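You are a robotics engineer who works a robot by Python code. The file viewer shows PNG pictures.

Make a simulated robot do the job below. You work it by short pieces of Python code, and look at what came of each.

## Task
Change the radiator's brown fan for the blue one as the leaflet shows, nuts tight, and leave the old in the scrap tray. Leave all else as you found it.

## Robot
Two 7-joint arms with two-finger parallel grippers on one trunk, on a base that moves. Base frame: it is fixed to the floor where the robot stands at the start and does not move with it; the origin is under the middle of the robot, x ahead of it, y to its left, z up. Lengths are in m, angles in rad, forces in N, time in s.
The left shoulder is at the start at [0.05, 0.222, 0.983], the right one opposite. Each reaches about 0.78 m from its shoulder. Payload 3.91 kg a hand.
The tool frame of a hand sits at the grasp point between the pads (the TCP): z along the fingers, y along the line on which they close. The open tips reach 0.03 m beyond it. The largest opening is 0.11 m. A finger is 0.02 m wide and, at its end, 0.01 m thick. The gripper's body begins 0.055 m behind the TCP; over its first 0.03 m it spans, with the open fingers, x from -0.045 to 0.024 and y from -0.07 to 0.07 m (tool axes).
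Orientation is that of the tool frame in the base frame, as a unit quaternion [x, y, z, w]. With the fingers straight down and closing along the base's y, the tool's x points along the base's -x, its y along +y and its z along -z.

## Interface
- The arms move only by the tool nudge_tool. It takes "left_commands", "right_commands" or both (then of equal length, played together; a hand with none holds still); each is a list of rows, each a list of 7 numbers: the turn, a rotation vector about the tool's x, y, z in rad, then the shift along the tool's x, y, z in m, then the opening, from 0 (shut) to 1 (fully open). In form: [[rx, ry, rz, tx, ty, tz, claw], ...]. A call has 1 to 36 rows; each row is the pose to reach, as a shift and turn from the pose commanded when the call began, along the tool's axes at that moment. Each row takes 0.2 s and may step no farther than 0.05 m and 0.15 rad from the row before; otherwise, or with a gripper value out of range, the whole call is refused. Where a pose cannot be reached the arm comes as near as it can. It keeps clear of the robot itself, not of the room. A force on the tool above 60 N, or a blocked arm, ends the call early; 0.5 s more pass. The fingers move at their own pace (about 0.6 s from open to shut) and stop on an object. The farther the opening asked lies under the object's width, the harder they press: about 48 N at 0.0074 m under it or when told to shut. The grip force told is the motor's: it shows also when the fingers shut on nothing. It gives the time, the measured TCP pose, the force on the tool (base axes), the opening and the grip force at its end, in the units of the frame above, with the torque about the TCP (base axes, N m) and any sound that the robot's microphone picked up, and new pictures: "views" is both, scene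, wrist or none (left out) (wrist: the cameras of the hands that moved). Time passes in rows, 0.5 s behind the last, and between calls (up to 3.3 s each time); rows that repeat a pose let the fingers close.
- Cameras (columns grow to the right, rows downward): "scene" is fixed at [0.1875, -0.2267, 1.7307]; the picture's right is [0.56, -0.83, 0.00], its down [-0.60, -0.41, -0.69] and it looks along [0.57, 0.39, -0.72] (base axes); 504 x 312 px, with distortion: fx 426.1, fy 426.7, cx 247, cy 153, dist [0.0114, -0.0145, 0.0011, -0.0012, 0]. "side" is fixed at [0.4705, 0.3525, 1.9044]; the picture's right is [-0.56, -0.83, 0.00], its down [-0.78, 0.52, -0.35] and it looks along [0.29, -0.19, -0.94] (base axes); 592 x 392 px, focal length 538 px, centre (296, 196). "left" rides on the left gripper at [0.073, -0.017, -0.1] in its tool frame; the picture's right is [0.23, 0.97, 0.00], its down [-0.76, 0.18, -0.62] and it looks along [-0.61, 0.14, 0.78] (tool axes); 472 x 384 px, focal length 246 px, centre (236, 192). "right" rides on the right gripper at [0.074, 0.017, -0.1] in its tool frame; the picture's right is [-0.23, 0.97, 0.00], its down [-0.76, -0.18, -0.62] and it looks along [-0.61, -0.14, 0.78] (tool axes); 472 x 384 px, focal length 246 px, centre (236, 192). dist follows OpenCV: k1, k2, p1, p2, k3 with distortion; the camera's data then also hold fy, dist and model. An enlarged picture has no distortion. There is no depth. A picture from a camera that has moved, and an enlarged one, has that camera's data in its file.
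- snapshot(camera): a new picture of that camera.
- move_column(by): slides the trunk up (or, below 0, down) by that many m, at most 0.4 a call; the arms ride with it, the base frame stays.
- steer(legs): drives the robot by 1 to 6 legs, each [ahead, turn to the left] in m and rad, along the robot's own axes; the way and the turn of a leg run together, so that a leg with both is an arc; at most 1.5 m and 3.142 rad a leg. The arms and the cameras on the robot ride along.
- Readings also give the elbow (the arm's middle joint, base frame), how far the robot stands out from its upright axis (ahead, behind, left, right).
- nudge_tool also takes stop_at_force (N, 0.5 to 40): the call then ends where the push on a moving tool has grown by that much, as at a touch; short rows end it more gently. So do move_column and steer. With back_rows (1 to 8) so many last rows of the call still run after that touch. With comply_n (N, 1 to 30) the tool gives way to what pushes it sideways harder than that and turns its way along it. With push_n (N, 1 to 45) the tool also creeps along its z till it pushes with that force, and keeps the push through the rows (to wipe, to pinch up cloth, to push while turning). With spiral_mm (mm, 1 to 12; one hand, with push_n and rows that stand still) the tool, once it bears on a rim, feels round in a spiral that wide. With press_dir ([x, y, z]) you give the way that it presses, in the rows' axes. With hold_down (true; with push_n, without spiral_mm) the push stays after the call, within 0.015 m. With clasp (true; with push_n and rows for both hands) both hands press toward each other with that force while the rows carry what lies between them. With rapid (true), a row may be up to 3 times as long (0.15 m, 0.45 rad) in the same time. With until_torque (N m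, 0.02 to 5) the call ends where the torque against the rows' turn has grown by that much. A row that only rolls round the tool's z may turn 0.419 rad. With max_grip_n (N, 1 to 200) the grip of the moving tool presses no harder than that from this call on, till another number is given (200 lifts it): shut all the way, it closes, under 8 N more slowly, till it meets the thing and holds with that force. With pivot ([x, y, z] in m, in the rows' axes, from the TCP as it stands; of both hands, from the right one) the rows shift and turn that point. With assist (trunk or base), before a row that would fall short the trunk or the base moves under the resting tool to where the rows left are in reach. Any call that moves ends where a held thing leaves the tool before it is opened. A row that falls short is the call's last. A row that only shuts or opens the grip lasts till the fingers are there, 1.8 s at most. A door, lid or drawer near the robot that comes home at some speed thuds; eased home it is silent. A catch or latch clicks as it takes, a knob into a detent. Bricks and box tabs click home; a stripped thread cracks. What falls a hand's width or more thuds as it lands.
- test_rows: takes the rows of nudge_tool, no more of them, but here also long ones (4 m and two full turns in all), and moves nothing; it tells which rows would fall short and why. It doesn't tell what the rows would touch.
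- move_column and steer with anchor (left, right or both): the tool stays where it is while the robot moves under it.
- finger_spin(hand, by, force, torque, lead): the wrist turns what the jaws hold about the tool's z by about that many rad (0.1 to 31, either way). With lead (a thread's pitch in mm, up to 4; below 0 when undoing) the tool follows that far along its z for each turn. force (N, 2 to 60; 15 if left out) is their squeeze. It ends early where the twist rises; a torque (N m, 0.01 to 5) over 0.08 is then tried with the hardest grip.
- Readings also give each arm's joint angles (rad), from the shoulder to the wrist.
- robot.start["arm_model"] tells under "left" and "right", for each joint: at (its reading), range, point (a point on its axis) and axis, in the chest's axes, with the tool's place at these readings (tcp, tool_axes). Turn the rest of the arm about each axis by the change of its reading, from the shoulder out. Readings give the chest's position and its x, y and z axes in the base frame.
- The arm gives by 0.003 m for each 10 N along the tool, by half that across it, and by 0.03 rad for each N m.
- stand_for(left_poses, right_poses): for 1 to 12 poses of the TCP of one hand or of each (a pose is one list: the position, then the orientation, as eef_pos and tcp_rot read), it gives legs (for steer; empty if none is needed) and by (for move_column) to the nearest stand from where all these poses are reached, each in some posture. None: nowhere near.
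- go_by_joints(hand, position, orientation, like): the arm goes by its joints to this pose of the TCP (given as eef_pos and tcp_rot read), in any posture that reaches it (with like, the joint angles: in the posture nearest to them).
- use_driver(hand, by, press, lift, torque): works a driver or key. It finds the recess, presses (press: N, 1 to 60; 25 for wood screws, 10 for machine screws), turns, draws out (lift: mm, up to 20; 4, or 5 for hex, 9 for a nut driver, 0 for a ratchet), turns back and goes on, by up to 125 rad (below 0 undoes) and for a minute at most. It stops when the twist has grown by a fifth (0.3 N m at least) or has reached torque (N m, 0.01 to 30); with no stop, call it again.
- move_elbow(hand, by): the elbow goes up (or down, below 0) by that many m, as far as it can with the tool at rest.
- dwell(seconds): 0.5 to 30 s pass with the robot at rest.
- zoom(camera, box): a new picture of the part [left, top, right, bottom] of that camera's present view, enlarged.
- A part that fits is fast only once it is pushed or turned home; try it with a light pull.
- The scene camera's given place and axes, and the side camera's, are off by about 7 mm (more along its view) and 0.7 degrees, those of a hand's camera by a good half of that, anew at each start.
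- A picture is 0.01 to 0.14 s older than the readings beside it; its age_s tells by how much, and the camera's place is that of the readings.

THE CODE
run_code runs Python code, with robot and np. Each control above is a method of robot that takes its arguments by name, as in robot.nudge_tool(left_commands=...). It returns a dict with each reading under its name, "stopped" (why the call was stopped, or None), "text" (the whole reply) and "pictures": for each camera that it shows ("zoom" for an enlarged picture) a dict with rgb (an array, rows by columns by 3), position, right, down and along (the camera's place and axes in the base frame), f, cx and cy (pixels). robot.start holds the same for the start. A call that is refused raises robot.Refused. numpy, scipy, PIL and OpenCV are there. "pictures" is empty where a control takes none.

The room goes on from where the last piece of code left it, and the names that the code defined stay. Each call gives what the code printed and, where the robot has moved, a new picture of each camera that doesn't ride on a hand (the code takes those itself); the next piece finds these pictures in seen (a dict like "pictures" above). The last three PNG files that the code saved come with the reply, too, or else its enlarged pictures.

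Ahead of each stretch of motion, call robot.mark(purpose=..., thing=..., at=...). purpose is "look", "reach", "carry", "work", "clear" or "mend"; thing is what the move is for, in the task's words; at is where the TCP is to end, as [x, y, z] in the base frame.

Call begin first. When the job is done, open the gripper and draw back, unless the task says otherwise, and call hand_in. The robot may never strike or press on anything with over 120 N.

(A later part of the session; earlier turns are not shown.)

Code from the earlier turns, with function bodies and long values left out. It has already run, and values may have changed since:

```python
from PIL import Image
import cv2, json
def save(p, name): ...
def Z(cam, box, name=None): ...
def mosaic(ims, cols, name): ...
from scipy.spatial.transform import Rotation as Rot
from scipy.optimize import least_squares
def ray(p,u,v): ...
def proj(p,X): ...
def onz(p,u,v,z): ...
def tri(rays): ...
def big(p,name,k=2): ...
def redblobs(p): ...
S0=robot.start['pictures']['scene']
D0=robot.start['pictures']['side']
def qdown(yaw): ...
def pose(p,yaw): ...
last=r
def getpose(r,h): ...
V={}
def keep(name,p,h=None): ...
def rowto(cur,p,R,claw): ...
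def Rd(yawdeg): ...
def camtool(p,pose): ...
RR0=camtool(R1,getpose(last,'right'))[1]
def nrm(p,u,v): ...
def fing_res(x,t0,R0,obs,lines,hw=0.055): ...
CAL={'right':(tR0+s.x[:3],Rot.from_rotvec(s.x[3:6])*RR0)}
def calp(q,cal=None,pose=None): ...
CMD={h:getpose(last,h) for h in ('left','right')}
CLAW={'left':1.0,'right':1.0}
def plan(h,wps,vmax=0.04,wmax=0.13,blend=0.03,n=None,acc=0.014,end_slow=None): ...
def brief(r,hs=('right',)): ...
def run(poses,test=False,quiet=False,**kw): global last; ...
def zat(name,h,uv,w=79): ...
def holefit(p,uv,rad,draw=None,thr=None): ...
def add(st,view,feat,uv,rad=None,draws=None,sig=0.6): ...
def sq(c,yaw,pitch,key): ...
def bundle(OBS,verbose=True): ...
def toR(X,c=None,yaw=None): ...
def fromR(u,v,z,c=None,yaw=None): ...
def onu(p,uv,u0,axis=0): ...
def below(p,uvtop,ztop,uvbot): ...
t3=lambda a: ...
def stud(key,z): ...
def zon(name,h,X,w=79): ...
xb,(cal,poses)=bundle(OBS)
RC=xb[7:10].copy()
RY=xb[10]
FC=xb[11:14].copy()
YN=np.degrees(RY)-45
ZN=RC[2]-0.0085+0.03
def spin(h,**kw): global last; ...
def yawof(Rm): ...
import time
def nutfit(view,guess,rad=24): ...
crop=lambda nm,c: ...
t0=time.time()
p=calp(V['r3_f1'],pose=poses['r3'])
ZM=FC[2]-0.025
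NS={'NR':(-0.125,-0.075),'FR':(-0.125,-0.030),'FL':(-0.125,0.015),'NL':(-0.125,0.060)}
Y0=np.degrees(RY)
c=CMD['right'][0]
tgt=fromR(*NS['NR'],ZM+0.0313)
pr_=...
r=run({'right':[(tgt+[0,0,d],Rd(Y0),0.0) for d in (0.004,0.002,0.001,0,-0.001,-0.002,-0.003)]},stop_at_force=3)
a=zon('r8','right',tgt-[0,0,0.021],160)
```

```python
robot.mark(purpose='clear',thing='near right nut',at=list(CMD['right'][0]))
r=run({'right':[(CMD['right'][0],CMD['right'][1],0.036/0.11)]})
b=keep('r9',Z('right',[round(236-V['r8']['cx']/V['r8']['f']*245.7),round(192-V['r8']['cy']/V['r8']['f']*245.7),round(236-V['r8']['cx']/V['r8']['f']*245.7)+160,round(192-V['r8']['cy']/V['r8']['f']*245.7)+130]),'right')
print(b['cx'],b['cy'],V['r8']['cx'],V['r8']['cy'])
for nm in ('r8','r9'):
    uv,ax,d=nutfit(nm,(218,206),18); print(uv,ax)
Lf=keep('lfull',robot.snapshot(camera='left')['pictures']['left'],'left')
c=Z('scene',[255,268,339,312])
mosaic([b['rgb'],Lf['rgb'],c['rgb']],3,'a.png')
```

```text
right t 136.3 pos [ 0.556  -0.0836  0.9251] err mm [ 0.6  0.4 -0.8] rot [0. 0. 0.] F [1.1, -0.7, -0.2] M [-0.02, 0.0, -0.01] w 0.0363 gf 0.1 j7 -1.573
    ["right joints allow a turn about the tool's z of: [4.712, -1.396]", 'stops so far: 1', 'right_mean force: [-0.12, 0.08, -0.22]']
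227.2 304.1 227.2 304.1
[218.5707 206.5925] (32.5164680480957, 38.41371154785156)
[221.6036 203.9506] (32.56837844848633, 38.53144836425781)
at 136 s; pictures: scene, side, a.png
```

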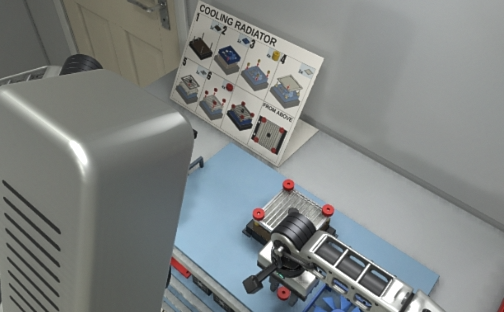

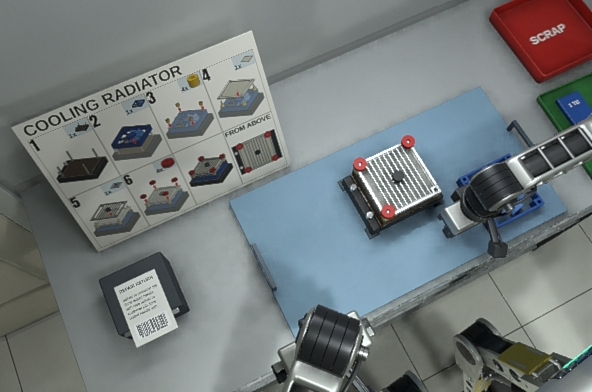

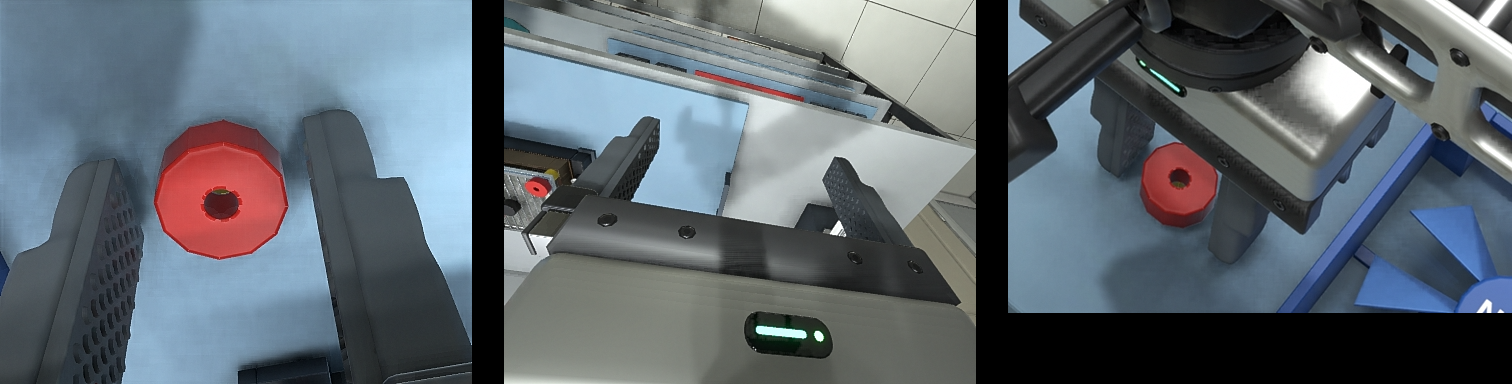

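```python
a=zat('l1','left',(40,185)); big(a,'a.png',3)
```

```text
at 136 s; pictures: a.png
```

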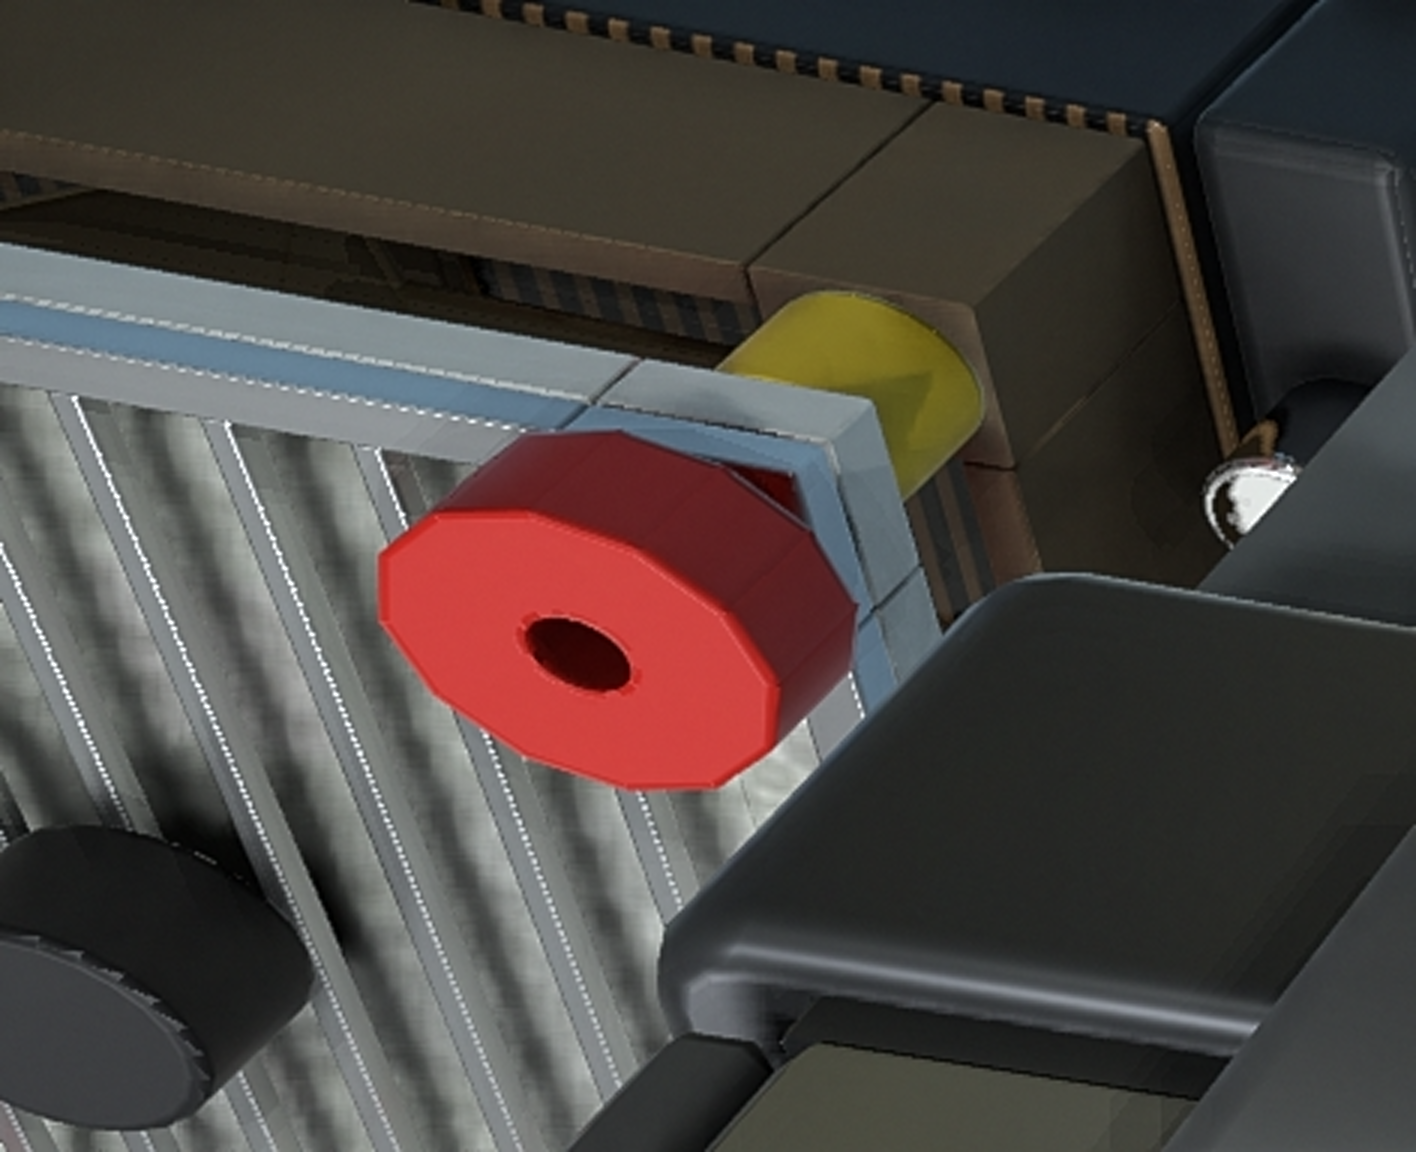

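```python
def toolcam(q):
    t,Rc=CAL[q['hand']]; M=Rc.as_matrix(); o=dict(q); o.update(position=t,right=M[:,0],down=M[:,1],along=M[:,2]); return o
def projn(p,X):
    d=np.asarray(X)-p['position']; z=d@p['along']
    return np.stack([p['cx']+p['f']*(d@p['right'])/z,p['cy']+p['f']*(d@p['down'])/z],-1)
def score_red(a): return (a[...,0]-0.5*(a[...,1]+a[...,2]))/(a.sum(-1)/3+25)
def score_yel(a): return (0.5*(a[...,0]+a[...,1])-a[...,2])/(a.sum(-1)/3+25)
def silfit(p,model,x0,score,free=None,rng=(14,8,4,3),minjump=0.25,draw=True):
    """model(x)-> Nx3 points whose projected hull is the outline"""
    sc=cv2.GaussianBlur(score(p['rgb'].astype(np.float32)).astype(np.float32),(0,0),0.8)
    x=np.array(x0,float); free=list(range(len(x))) if free is None else free
    for R_ in rng:
        q=projn(p,model(x)); hull=cv2.convexHull(q.astype(np.float32),returnPoints=False)[:,0]; cen=q.mean(0); S=[]
        for i,j in zip(hull,np.roll(hull,-1)):
            e=q[j]-q[i];Ln=np.linalg.norm(e)
            if Ln<2: continue
            n=np.array([e[1],-e[0]])/Ln; n*=np.sign(n@(q[i]-cen))
            m=max(1,int(Ln/5))
            for t in (np.arange(m)+0.5)/m:
                c=q[i]+t*e; s=np.arange(-R_-2,R_+2.01,0.25); pts=c-0.5+np.outer(s,n)
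                if pts.min()<0 or pts[:,0].max()>sc.shape[1]-1 or pts[:,1].max()>sc.shape[0]-1: continue
                pr=cv2.remap(sc,pts[:,0].astype(np.float32)[None],pts[:,1].astype(np.float32)[None],cv2.INTER_LINEAR)[0]
                g=pr[:-12]-pr[12:]; kk=np.argmax(g)
                if g[kk]>minjump and 0<kk<len(g)-1: S.append((i,j,t,n,c+s[kk+6]*n))
        I=np.array([s[0] for s in S]);J=np.array([s[1] for s in S]);Tt=np.array([s[2] for s in S])[:,None];N=np.array([s[3] for s in S]);Q=np.array([s[4] for s in S])
        def res(y):
            xx=x.copy();xx[free]=y;q=projn(p,model(xx)); return ((q[I]*(1-Tt)+q[J]*Tt-Q)*N).sum(1)
        s=least_squares(res,x[free],loss='cauchy',f_scale=max(0.5,R_/6),x_scale=0.001); x[free]=s.x
    d=None
    if draw:
        d=p['rgb'].copy(); q=projn(p,model(x)); cv2.polylines(d,[np.round((cv2.convexHull(q.astype(np.float32))-0.5)*16).astype(np.int32)],True,(0,255,0),1,cv2.LINE_AA,4)
    return x,(len(S),round(float(np.median(np.abs(s.fun))),2)),d
def prism(n,sgn=1):
    def m(x):
        a=x[3]+np.arange(n)*2*np.pi/n; top=np.stack([x[0]+x[4]*np.cos(a),x[1]+x[4]*np.sin(a),np.full(n,x[2])],1)
        return np.r_[top,top+[0,0,sgn*x[5]]]
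    return m
ims=[]
for nm,st,key in (('r3_NR','r3','NR'),('r2_NR','r2','NR'),('r2_NL','r2','NL'),('r2_FR','r2','FR')):
    p=calp(V[nm],pose=poses[st]); x,q,d=silfit(p,prism(12,-1),np.r_[stud(key,RC[2]),RY,0.0131,0.01],score_red,free=[0,1,3,4,5]); print(nm,x[:3]-stud(key,RC[2]),x[3:],q); ims.append(d)
mosaic(ims,2,'a.png')
```

```text
r3_NR [ 0.0002 -0.0002  0.    ] [-0.126   0.0129  0.0096] (96, 0.19)
r2_NR [-0. -0.  0.] [-0.1225  0.013   0.0008] (87, 0.04)
r2_NL [ 0. -0.  0.] [-0.1244  0.013   0.0094] (81, 0.2)
r2_FR [ 0.0002 -0.0001  0.    ] [-0.1145  0.0129  0.0098] (61, 0.23)
at 136 s; pictures: a.png
```

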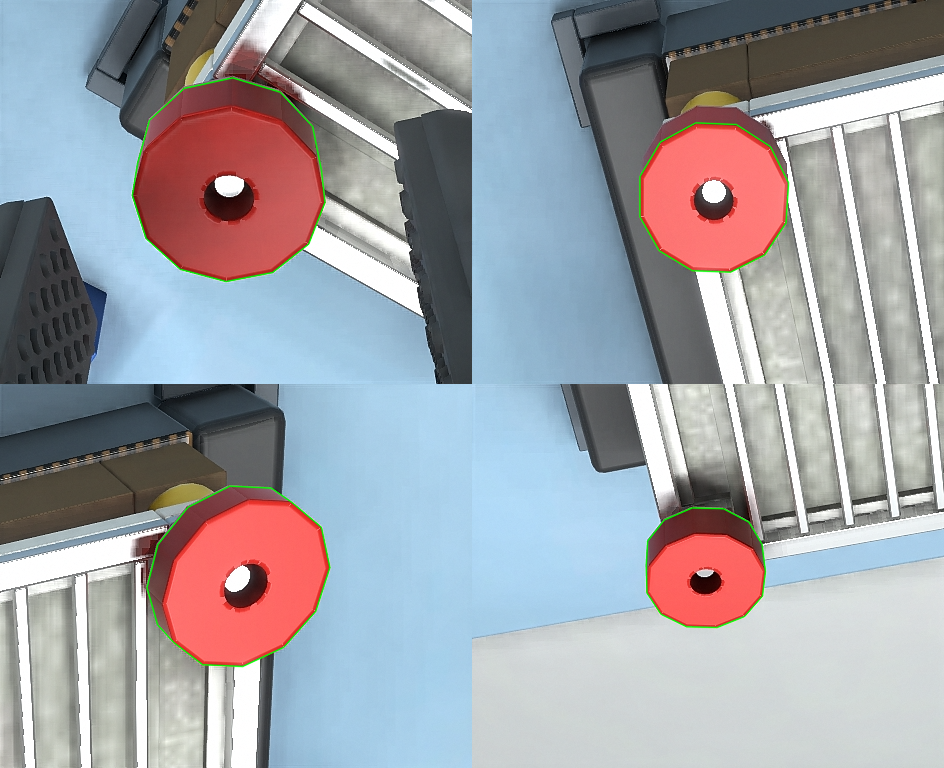

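```python
def nut_tool(view,z0=0.0213,xy=(0,0),rot=None):
    p=toolcam(V[view]); best=None
    for a0 in ([rot] if rot is not None else np.radians([15,5,25])):
        x,q,d=silfit(p,prism(12,1),[xy[0],xy[1],z0,a0,0.01295,0.0097],score_red,free=[0,1,2,3],rng=(22,12,6,3,3))
        if best is None or q[1]/q[0]<best[1][1]/best[1][0]: best=(x,q,d)
    x,q,d=best; print(view,'nut in tool mm',np.round(x[:3]*1000,1),'flat off deg',round((np.degrees(x[3]))%30-15,1),q); return x,d
for nm in ('r4','r5','r6','r7','r9'): x,d=nut_tool(nm)
NUTPOS={'NR':getpose(last,'right')[0]+getpose(last,'right')[1].apply(x[:3])}; print(NUTPOS)
def tview(name,h='right',z=0.021,w=120,xy=(0,0)):
    full=dict(V['r2'] if h=='right' else V['lfull']); full['hand']=h
    return zat(name,h,proj(toolcam(full),[xy[0],xy[1],z]),w)
def to_nut(key):
    c=CMD['right'][0]; t=stud(key,ZN)
    robot.mark(purpose='reach',thing='nut',at=list(t))
    pr_=plan('right',[([c[0],c[1],1.05],None,0.038),([t[0],t[1],1.055],Rd(YN),0.038),(t,Rd(YN),0.036)],end_slow=0.008,blend=0.025)
    tt=run({'right':pr_},test=True)
    assert 'every row' in tt, tt
    run({'right':pr_}); tview('n'); x,d=nut_tool('n'); Image.fromarray(d).save('a.png'); return x
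CMD['right']=(np.array([0.5559,-0.083,0.9252]),CMD['right'][1])
x=to_nut('FR')
```

```text
r4 nut in tool mm [ 0.3 -0.4 22.4] flat off deg -0.5 (92, 0.34)
r5 nut in tool mm [-1.1 -0.4 22.7] flat off deg 0.1 (92, 0.25)
r6 nut in tool mm [-1.3 -0.3 21.8] flat off deg -0.1 (89, 0.23)
r7 nut in tool mm [-1.1 -0.4 21.7] flat off deg -0.0 (86, 0.18)
r9 nut in tool mm [-0.5  0.4 21.5] flat off deg -0.2 (77, 0.16)
{'NR': array([ 0.5565, -0.0833,  0.9036])}
right t 139.8 pos [ 0.7349 -0.0795  1.0037] err mm [-0.4  0.7  1.4] rot [-0.007 -0.001 -0.003] F [-0.6, -0.3, -0.4] M [-0.02, -0.01, -0.01] w 0.0359 gf 0.1 j7 -1.358
    ["right joints allow a turn about the tool's z of: [4.363, -1.571]", 'stops so far: 1']
n nut in tool mm [-1.6 -1.9 23.3] flat off deg -0.4 (92, 0.21)
at 140 s; pictures: scene, side, a.png
```

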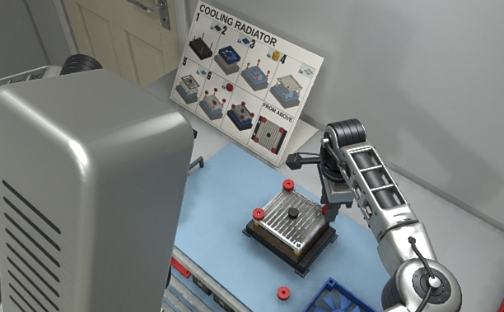

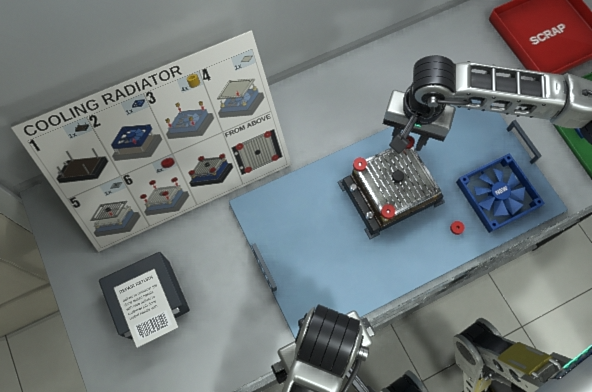

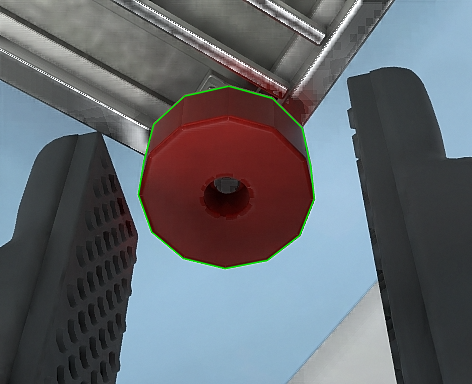

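```python
for nm in ('r1_rad','r2','r3','r4','r5','r6','r7','r8','r9','n'):
    t,Rc=camtool(V[nm],V[nm]['pose']); print(nm,t,(Rc*RR0.inv()).as_rotvec())
AM=robot.start['arm_model']
def fk(r,h):
    m=AM[h]; q=np.array(r[h+'_joint angles'])-m['at']; p=np.array(m['tcp']); Rm=Rot.from_matrix(np.array(m['tool_axes']).T)
    for i in range(6,-1,-1):
        ax=np.array(m['axis'][i]); Ri=Rot.from_rotvec(ax/np.linalg.norm(ax)*q[i]); o=np.array(m['point'][i]); p=o+Ri.apply(p-o); Rm=Ri*Rm
    return p,Rm
p,Rm=fk(last,'right'); print(p+last['chest position'],last['right_eef_pos'],(Rm*Rd(YN).inv()).as_rotvec(),last['chest axes'],last['right_joint angles'])
```

```text
r1_rad [ 0.0748  0.0164 -0.1009] [0. 0. 0.]
r2 [ 0.0739  0.0155 -0.1008] [-0.0018  0.001  -0.0008]
r3 [ 0.0734  0.0161 -0.1006] [ 0.0003 -0.0008 -0.0018]
r4 [ 0.0734  0.0157 -0.1016] [-0.0017 -0.0011 -0.0016]
r5 [ 0.0726  0.017  -0.1006] [ 0.0011 -0.0002 -0.0007]
r6 [ 0.0721  0.0174 -0.0996] [ 0.0017 -0.0004 -0.0017]
r7 [ 0.0755  0.0169 -0.1023] [ 0.0035  0.0038 -0.0031]
r8 [ 0.0738  0.0178 -0.0993] [ 0.0028  0.0027 -0.0003]
r9 [ 0.0739  0.0178 -0.101 ] [ 0.0044  0.0021 -0.001 ]
n [ 0.0745  0.0164 -0.1007] [ 0.001  -0.      0.0003]
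[ 0.7355 -0.0798  1.0034] [0.7349, -0.0795, 1.0037] [-0.0078 -0.0025 -0.0046] [[1.0, 0.0, 0.0], [0.0, 1.0, 0.0], [0.0, 0.0, 1.0]] [1.593, 0.279, -1.499, 1.15, -1.59, 1.655, -1.358]
at 140 s; pictures: none, as the robot has not moved
```

```python
NOM={'right':(np.array([0.0738,0.0167,-0.1006]),Rot.from_rotvec([0.001,0.0007,-0.001])*RR0)}
def est(h,p=None):
    """pose of the hand from its reading and its camera's given place"""
    if p is None: p=robot.snapshot(camera=h)['pictures'][h]
    p1,R1_=getpose(last,h); t,Rc=NOM[h]
    R2_=Rot.from_matrix(np.stack([p['right'],p['down'],p['along']],1))*Rc.inv()
    Rm=Rot.concatenate([R1_,R2_]).mean(); p2=p['position']-Rm.apply(t)
    return (p1+p2)/2,Rm
def resync(h,g=1.0,p=None):
    pe,Re=est(h,p); pc,Rc=CMD[h]
    CMD[h]=(pc+g*(pe-pc),Rot.from_rotvec(g*(Re*Rc.inv()).as_rotvec())*Rc); return CMD[h]
NB=np.array([-0.0010,-0.0004,0.0217])
def centre_nut(x,yaw,w=0.033):
    p0,R0=resync('right',1.0); X=p0+R0.apply(x[:3]); t=X-Rd(yaw).apply(NB)
    print('nut at',X,'shift mm',np.round((t-p0)*1000,1))
    return run({'right':[(t,Rd(yaw),w/0.11)]})
def undo():
    robot.mark(purpose='work',thing='nut',at=list(CMD['right'][0]+[0,0,0.007]))
    tot=0
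    for i in range(3):
        r=spin('right',by=-31,force=20,lead=-0.8)
        if r['stopped']: break
    resync('right'); tview('n'); x,d=nut_tool('n'); Image.fromarray(d).save('a.png'); return r,x
centre_nut(x,YN)
r,x=undo()
```

```text
nut at [ 0.7341 -0.082   0.9805] shift mm [-0.8 -1.6 -1.5]
right t 140.5 pos [ 0.7347 -0.0812  1.0018] err mm [ 0.9 -0.2 -0.4] rot [0.004 0.005 0.003] F [-0.8, 0.3, -1.3] M [0.01, 0.03, 0.0] w 0.0327 gf 0.0 j7 -1.374
    ["right joints allow a turn about the tool's z of: [4.363, -1.571]", 'stops so far: 1']
moved mm [0.4 0.1 3.3] yaw 18.4
right t 207.8 pos [ 0.7342 -0.0809  1.0055] err mm [0. 0. 0.] rot [0. 0. 0.] F [-0.1, 0.6, 1.5] M [0.02, 0.0, 0.02] w 0.0393 gf 0.1 j7 -2.592
    ['stops so far: 1', 'fingers rolled: -16.93', 'strokes: 6', 'right_mean force: [-0.06, 0.04, 0.11]']
moved mm [0.  0.1 6.5] yaw 18.8
right t 248.9 pos [ 0.7342 -0.0808  1.012 ] err mm [0. 0. 0.] rot [0. 0. 0.] F [-0.1, 0.1, -0.6] M [-0.02, -0.01, 0.0] w 0.0252 gf 17.7 j7 -2.599
    ['stops so far: 1', 'fingers rolled: -9.425', 'strokes: 4', 'stopped: it has come off its thread and is still held']
n nut in tool mm [-0.9 -0.4 23.4] flat off deg 2.2 (93, 0.27)
at 249 s; pictures: scene, side, a.png
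```

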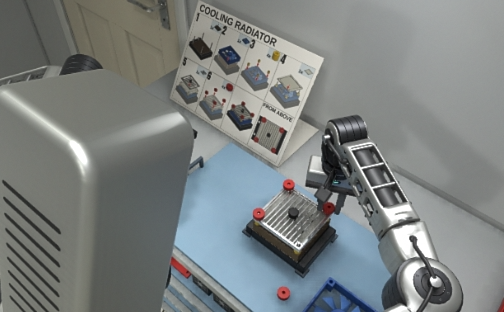

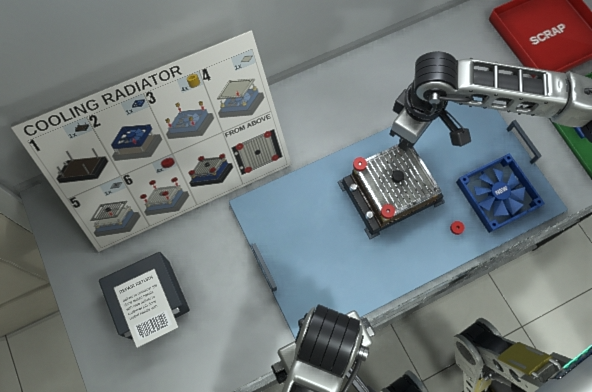

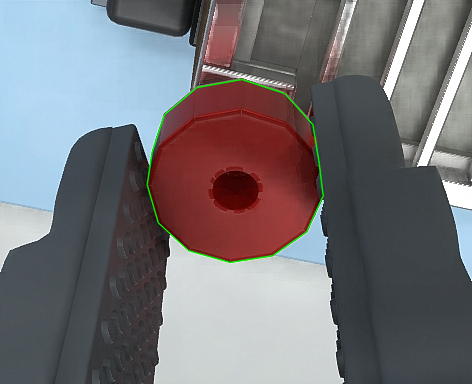

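```python
ZNT=0.9037
def place_nut(key,x):
    c=CMD['right'][0]; X=fromR(*NS[key],ZNT); tgt=X-Rd(Y0).apply([0,0,x[2]])
    robot.mark(purpose='carry',thing='nut',at=list(tgt))
    CLAW['right']=0.0
    pr_=plan('right',[([c[0],c[1],1.055],None,0.0),([tgt[0],tgt[1],1.045],Rd(Y0),0.0),(tgt,Rd(Y0),0.0)],end_slow=0.006,blend=0.025)
    tt=run({'right':pr_},test=True); assert 'every row' in tt, tt
    run({'right':pr_},max_grip_n=20)
    robot.mark(purpose='clear',thing='nut',at=list(tgt))
    run({'right':[(tgt,Rd(Y0),0.036/0.11)]})
    p0,R0=resync('right',0.6); tview('n'); x,d=nut_tool('n'); NUTPOS[key]=p0+R0.apply(x[:3]-[NB[0],NB[1],0]); print('nut lies at',NUTPOS[key]); return d
d1=place_nut('FR',x)
x=to_nut('FL')
mosaic([d1,np.array(Image.open('a.png'))],2,'a.png')
```

```text
right t 251.9 pos [ 0.5623 -0.0353  0.9277] err mm [0.4 0.9 0.6] rot [0.    0.    0.001] F [-1.0, -0.3, 0.9] M [0.0, 0.01, -0.02] w 0.0252 gf 17.6 j7 -1.524
    ["right joints allow a turn about the tool's z of: [4.538, -1.396]", 'stops so far: 1']
right t 252.5 pos [ 0.5622 -0.0352  0.9278] err mm [0.3 1.  0.7] rot [0.    0.    0.003] F [-0.6, 0.2, 0.0] M [0.03, 0.01, -0.03] w 0.0361 gf 0.0 j7 -1.524
    ["right joints allow a turn about the tool's z of: [4.538, -1.396]", 'stops so far: 1', 'right_mean force: [-0.15, -0.05, -0.44]']
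n nut in tool mm [-0.6 -0.3 23.8] flat off deg 2.0 (96, 0.17)
nut lies at [ 0.5617 -0.0359  0.9038]
right t 256.2 pos [0.7495 0.0228 1.0026] err mm [ 1.3 -1.2  0.3] rot [ 0.002 -0.001 -0.   ] F [0.4, 0.7, -0.2] M [0.0, 0.01, -0.01] w 0.036 gf 0.1 j7 -1.424
    ["right joints allow a turn about the tool's z of: [4.363, -1.571]", 'stops so far: 1']
n nut in tool mm [ 0.1 -2.3 21.6] flat off deg -0.0 (98, 0.18)
at 256 s; pictures: scene, side, a.png
```

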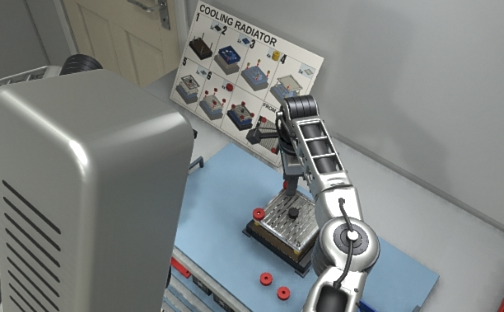

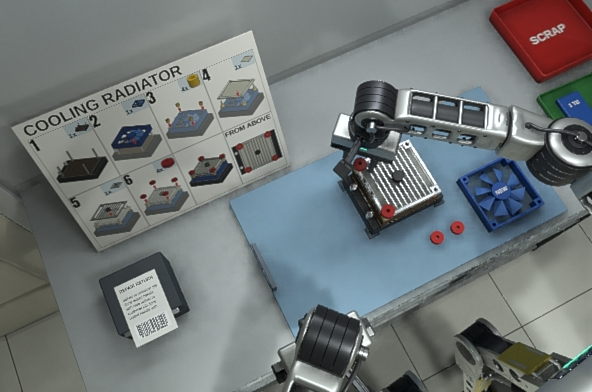

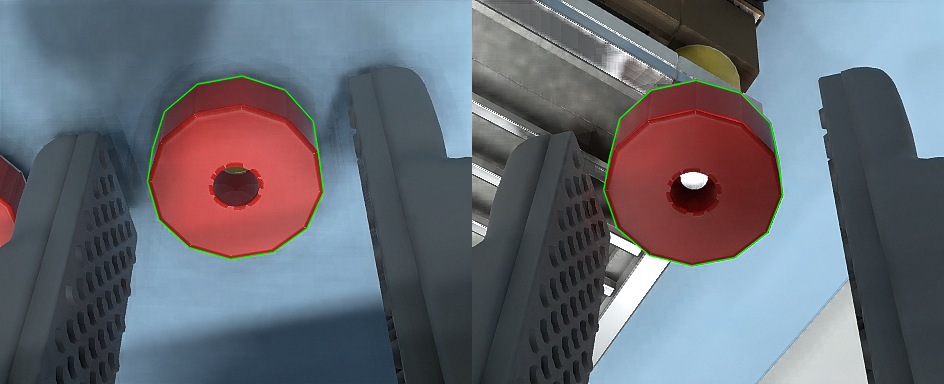

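```python
lb=tri([ray(S0,278,166),ray(D0,290,166)])[0]; lt=tri([ray(S0,324,57),ray(D0,252,31)])[0]
off=np.array([0.010,-0.010,-0.019]); lb+=off; lt+=off
print(lb,lt)
for z in (1.05,1.1,1.15):
    P=lb+(lt-lb)*(z-lb[2])/(lt[2]-lb[2]); print(z,P,np.linalg.norm((P-stud('FL',z))[:2]))
dmin=np.linalg.norm((lb+(lt-lb)*(1.07-lb[2])/(lt[2]-lb[2])-stud('FL',1.07))[:2])
if dmin>0.15:
    centre_nut(x,YN)
    r,x=undo()
```

```text
[0.8496 0.1093 0.8897] [0.9911 0.0868 1.1492]
1.05 [0.937  0.0954 1.05  ] 0.2019062499213883
1.1 [0.9643 0.091  1.1   ] 0.2262941935882795
1.15 [0.9916 0.0867 1.15  ] 0.25134930030769337
nut at [0.7476 0.0221 0.9806] shift mm [-2.1 -0.2  0.1]
right t 256.9 pos [0.7474 0.0238 1.0022] err mm [ 0.1  0.6 -0.1] rot [ 0.002 -0.001 -0.   ] F [0.5, 0.7, 0.1] M [0.01, -0.01, -0.02] w 0.0327 gf 0.0 j7 -1.408
    ["right joints allow a turn about the tool's z of: [4.363, -1.571]", 'stops so far: 1']
moved mm [0.9 1.  1.9] yaw 18.3
right t 324.1 pos [0.7482 0.0242 1.0042] err mm [0. 0. 0.] rot [0. 0. 0.] F [0.1, -0.2, -0.7] M [0.04, 0.03, 0.0] w 0.0391 gf 0.1 j7 -2.628
    ['stops so far: 1', 'fingers rolled: -16.93', 'strokes: 6', 'right_mean force: [0.12, -0.05, -0.09]']
moved mm [-2.2 -0.7  5.7] yaw 18.6
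right t 364.6 pos [0.746  0.0235 1.0099] err mm [0. 0. 0.] rot [0. 0. 0.] F [0.3, 1.1, 0.9] M [-0.01, -0.01, -0.01] w 0.025 gf 18.1 j7 -2.639
    ['stops so far: 1', 'fingers rolled: -9.425', 'strokes: 4', 'stopped: it has come off its thread and is still held']
n nut in tool mm [-1.7 -0.4 21.9] flat off deg 1.0 (89, 0.25)
at 365 s; pictures: scene, side, a.png
```

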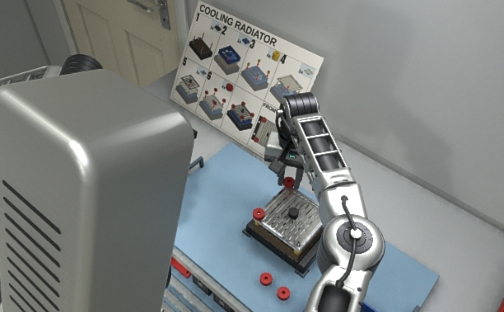

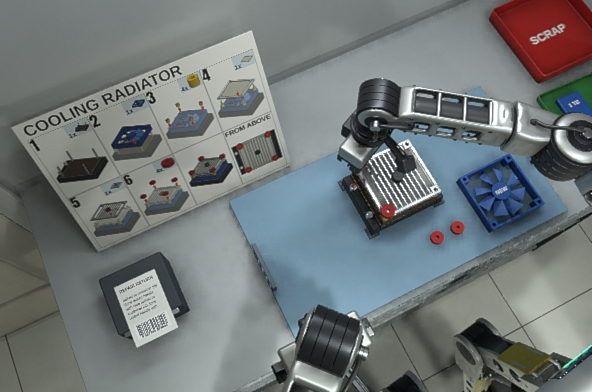

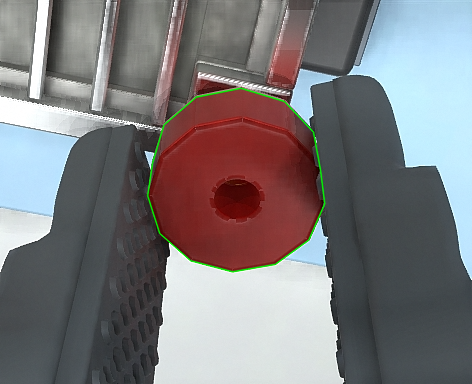

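```python
d1=place_nut('FL',x)
x=to_nut('NL')
d2=np.array(Image.open('a.png'))
assert np.linalg.norm(x[:3]-NB)<0.005
centre_nut(x,YN)
r,x=undo()
mosaic([d1,d2,np.array(Image.open('a.png'))],3,'a.png')
```

```text
right t 367.8 pos [0.5678 0.007  0.9276] err mm [ 0.4 -1.5  2. ] rot [-0.004 -0.002  0.003] F [-0.3, -0.8, -0.3] M [0.01, -0.01, 0.01] w 0.025 gf 18.1 j7 -1.491
    ["right joints allow a turn about the tool's z of: [4.538, -1.396]", 'stops so far: 1']
right t 368.3 pos [0.5678 0.0069 0.9275] err mm [ 0.4 -1.6  1.9] rot [-0.004 -0.002  0.003] F [-0.2, -0.7, 0.7] M [0.01, 0.03, 0.02] w 0.0361 gf 0.0 j7 -1.491
    ["right joints allow a turn about the tool's z of: [4.538, -1.396]", 'stops so far: 1', 'right_mean force: [0.26, -0.26, 0.15]']
n nut in tool mm [-1.4 -0.5 23.8] flat off deg 1.7 (96, 0.21)
nut lies at [0.5679 0.0073 0.9032]
right t 371.9 pos [0.6448 0.0373 1.0016] err mm [ 0.9  0.5 -0.7] rot [ 0.003  0.001 -0.005] F [-1.0, -0.1, 0.2] M [-0.02, 0.02, -0.02] w 0.036 gf 0.0 j7 -0.96
    ["right joints allow a turn about the tool's z of: [4.014, -1.92]", 'stops so far: 1']
n nut in tool mm [-1.  -2.1 21.2] flat off deg -0.6 (90, 0.22)
nut at [0.6437 0.0348 0.9802] shift mm [-1.3 -1.   0.5]
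right t 372.3 pos [0.6433 0.0366 1.002 ] err mm [-0.1  0.8  0.1] rot [0.    0.    0.004] F [-0.4, 0.6, 0.5] M [-0.01, -0.02, 0.0] w 0.0329 gf 0.1 j7 -0.965
    ["right joints allow a turn about the tool's z of: [4.014, -1.92]", 'stops so far: 1']
moved mm [-0.8  1.4  3.4] yaw 38.3
right t 440.3 pos [0.6426 0.0372 1.0053] err mm [0. 0. 0.] rot [0. 0. 0.] F [-1.2, 0.3, 0.0] M [0.0, -0.02, 0.0] w 0.0401 gf 0.1 j7 -2.531
    ['stops so far: 1', 'fingers rolled: -17.279', 'strokes: 7', 'right_mean force: [-0.01, 0.04, 0.02]']
moved mm [1.6 1.5 5.7] yaw 38.3
right t 480.0 pos [0.6442 0.0387 1.011 ] err mm [0. 0. 0.] rot [0. 0. 0.] F [0.8, -0.6, 0.1] M [0.0, 0.0, -0.03] w 0.0252 gf 17.9 j7 -2.538
    ['stops so far: 1', 'fingers rolled: -9.425', 'strokes: 4', 'stopped: it has come off its thread and is still held']
n nut in tool mm [-1.1 -0.4 22.3] flat off deg 0.4 (85, 0.22)
at 480 s; pictures: scene, side, a.png
```

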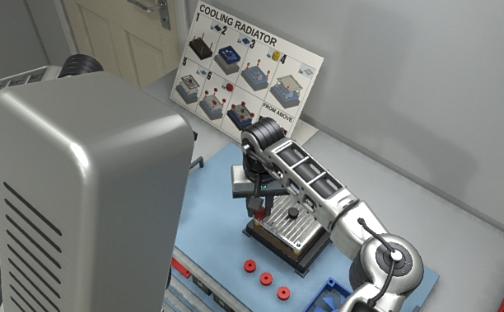

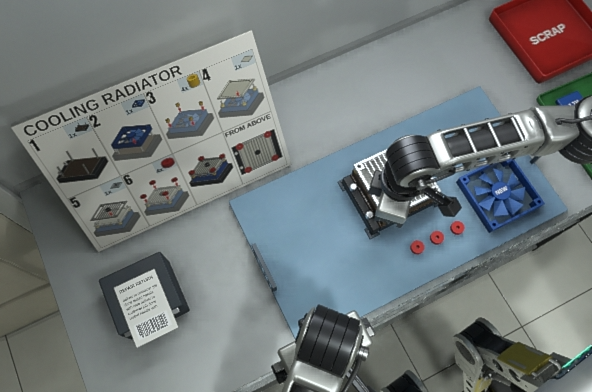

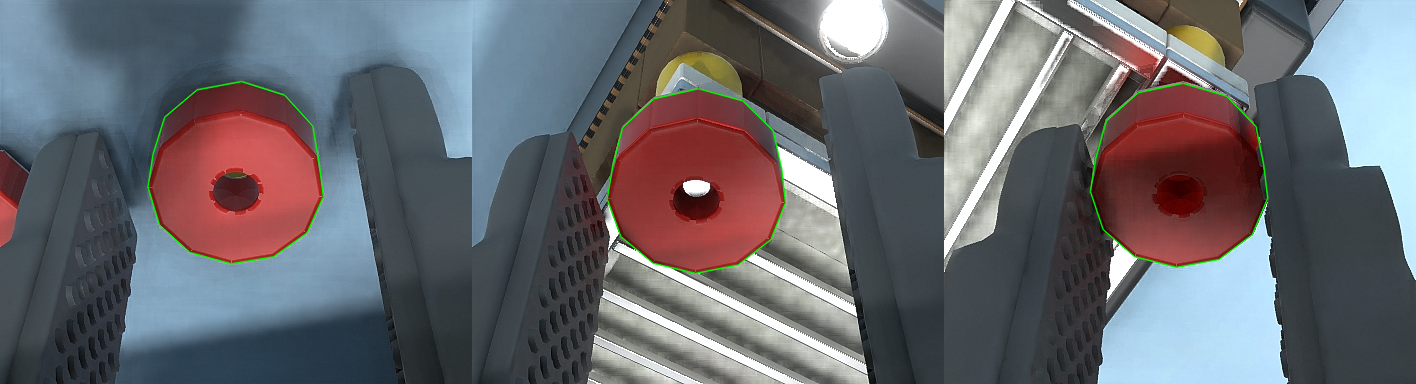

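```python
d1=place_nut('NL',x)
kn=tri([ray(calp(V['r1_rad'],pose=poses['r1']),254,244),ray(calp(V['r3'],pose=poses['r3']),352,116)]); print('knob',kn,toR(kn[0]))
RC0=RC.copy(); RC=RC+np.array([-0.0004,-0.0008,0])
c=CMD['right'][0]; t=fromR(0,0,0.999)
robot.mark(purpose='reach',thing='grille',at=list(t))
pr_=plan('right',[([c[0],c[1],1.05],None,0.038),([t[0],t[1],1.055],Rd(Y0),0.038),(t,Rd(Y0),0.036)],end_slow=0.008,blend=0.025)
tt=run({'right':pr_},test=True); assert 'every row' in tt, tt
run({'right':pr_})
G0=keep('g0',robot.snapshot(camera='right')['pictures']['right'],'right'); big(G0,'a.png',2)
a=tview('g0k'); big(a,'b.png',2)
```

```text
right t 483.5 pos [0.5746 0.0522 0.9265] err mm [ 1.7 -1.   0.5] rot [-0.002  0.     0.007] F [0.0, 0.3, -1.0] M [0.01, -0.01, -0.01] w 0.0252 gf 17.6 j7 -1.503
    ["right joints allow a turn about the tool's z of: [4.538, -1.396]", 'stops so far: 1']
right t 484.0 pos [0.5743 0.0519 0.927 ] err mm [ 1.4 -1.3  1. ] rot [-0.002  0.     0.009] F [-0.7, 0.3, -0.4] M [-0.01, 0.0, 0.01] w 0.036 gf 0.1 j7 -1.501
    ["right joints allow a turn about the tool's z of: [4.538, -1.396]", 'stops so far: 1', 'right_mean force: [0.13, 0.16, -0.25]']
n nut in tool mm [-0.6 -0.6 23.4] flat off deg 0.9 (94, 0.03)
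nut lies at [0.573  0.0524 0.9029]
knob (array([ 0.6896, -0.0215,  0.9773]), [np.float64(0.00023332294897598146), np.float64(0.00023332294897600336)]) [-0.      0.0002  0.9773]
right t 487.2 pos [ 0.688  -0.0256  0.9993] err mm [-1.2 -3.1  0.3] rot [ 0.006 -0.    -0.001] F [-0.3, -0.1, 0.4] M [-0.04, 0.01, -0.01] w 0.0371 gf 0.1 j7 -1.929
    ["right joints allow a turn about the tool's z of: [4.887, -1.047]", 'stops so far: 1']
at 487 s; pictures: scene, side, a.png, b.png
```

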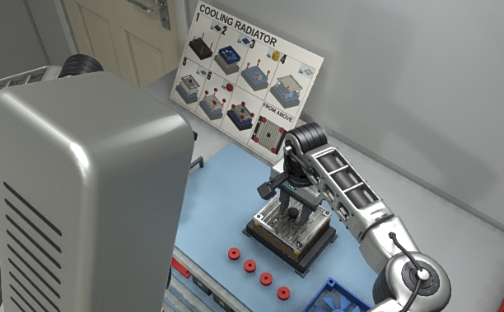

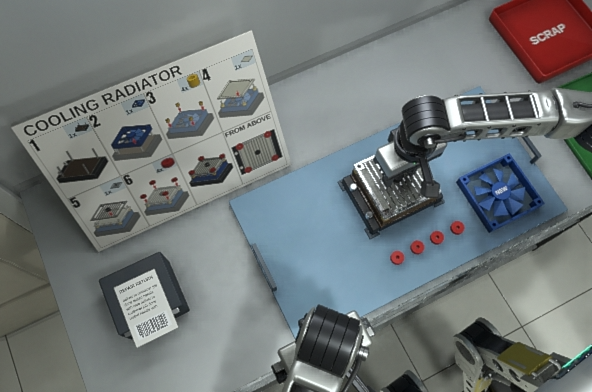

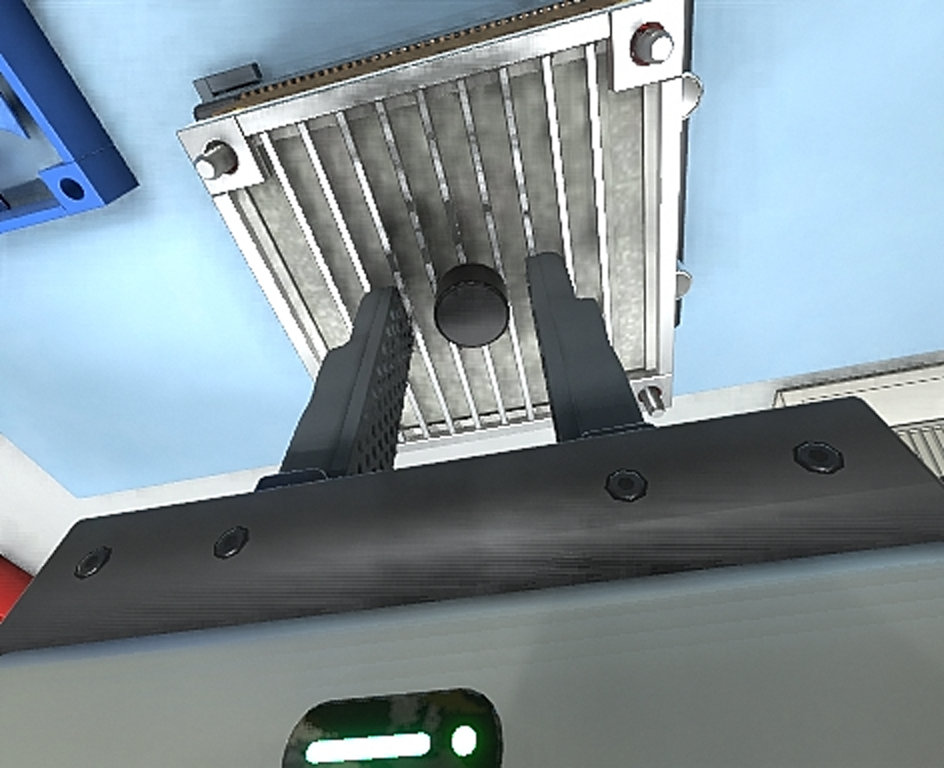

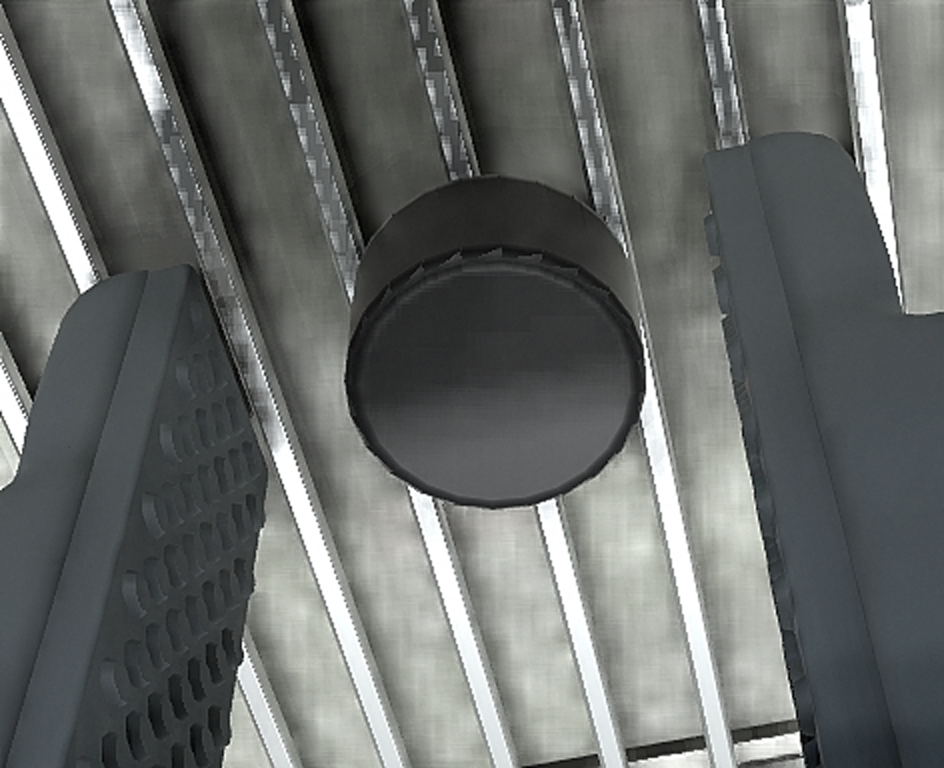

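```python
zz=[zat('g0_NR','right',(107,80)),zat('g0_NL','right',(326,32)),zat('g0_FL','right',(325,198))]
mosaic([cv2.resize(z['rgb'],None,fx=1.5,fy=1.5,interpolation=cv2.INTER_CUBIC) for z in zz],3,'a.png')
p=toolcam(V['g0k'])
for z in (0.020,0.021,0.022):
    pts=np.array([onz(p,u/2,v/2,z) for u,v in ((346,378),(646,378),(495,509),(495,248))]); print(z,pts.mean(0),np.linalg.norm(pts[0]-pts[1]),np.linalg.norm(pts[2]-pts[3]))
print(est('right'))
```

```text
0.02 [0.0006 0.0018 0.02  ] 0.02139465674893051 0.021498984759191115
0.021 [-0.      0.0016  0.021 ] 0.021574110776202037 0.021679313868583287
0.022 [-0.0006  0.0015  0.022 ] 0.021753564803473572 0.021859642977975484
(array([ 0.6885, -0.0248,  0.9995]), Rotation.from_matrix(array([[-0.9922,  0.1243,  0.0026],
                            [ 0.1243,  0.9922,  0.006 ],
                            [-0.0018,  0.0063, -1.    ]])))
at 487 s; pictures: none, as the robot has not moved
```

```python
mosaic([cv2.resize(z['rgb'],None,fx=2,fy=2,interpolation=cv2.INTER_CUBIC) for z in zz],2,'b.png')
```

```text
at 487 s; pictures: b.png
```

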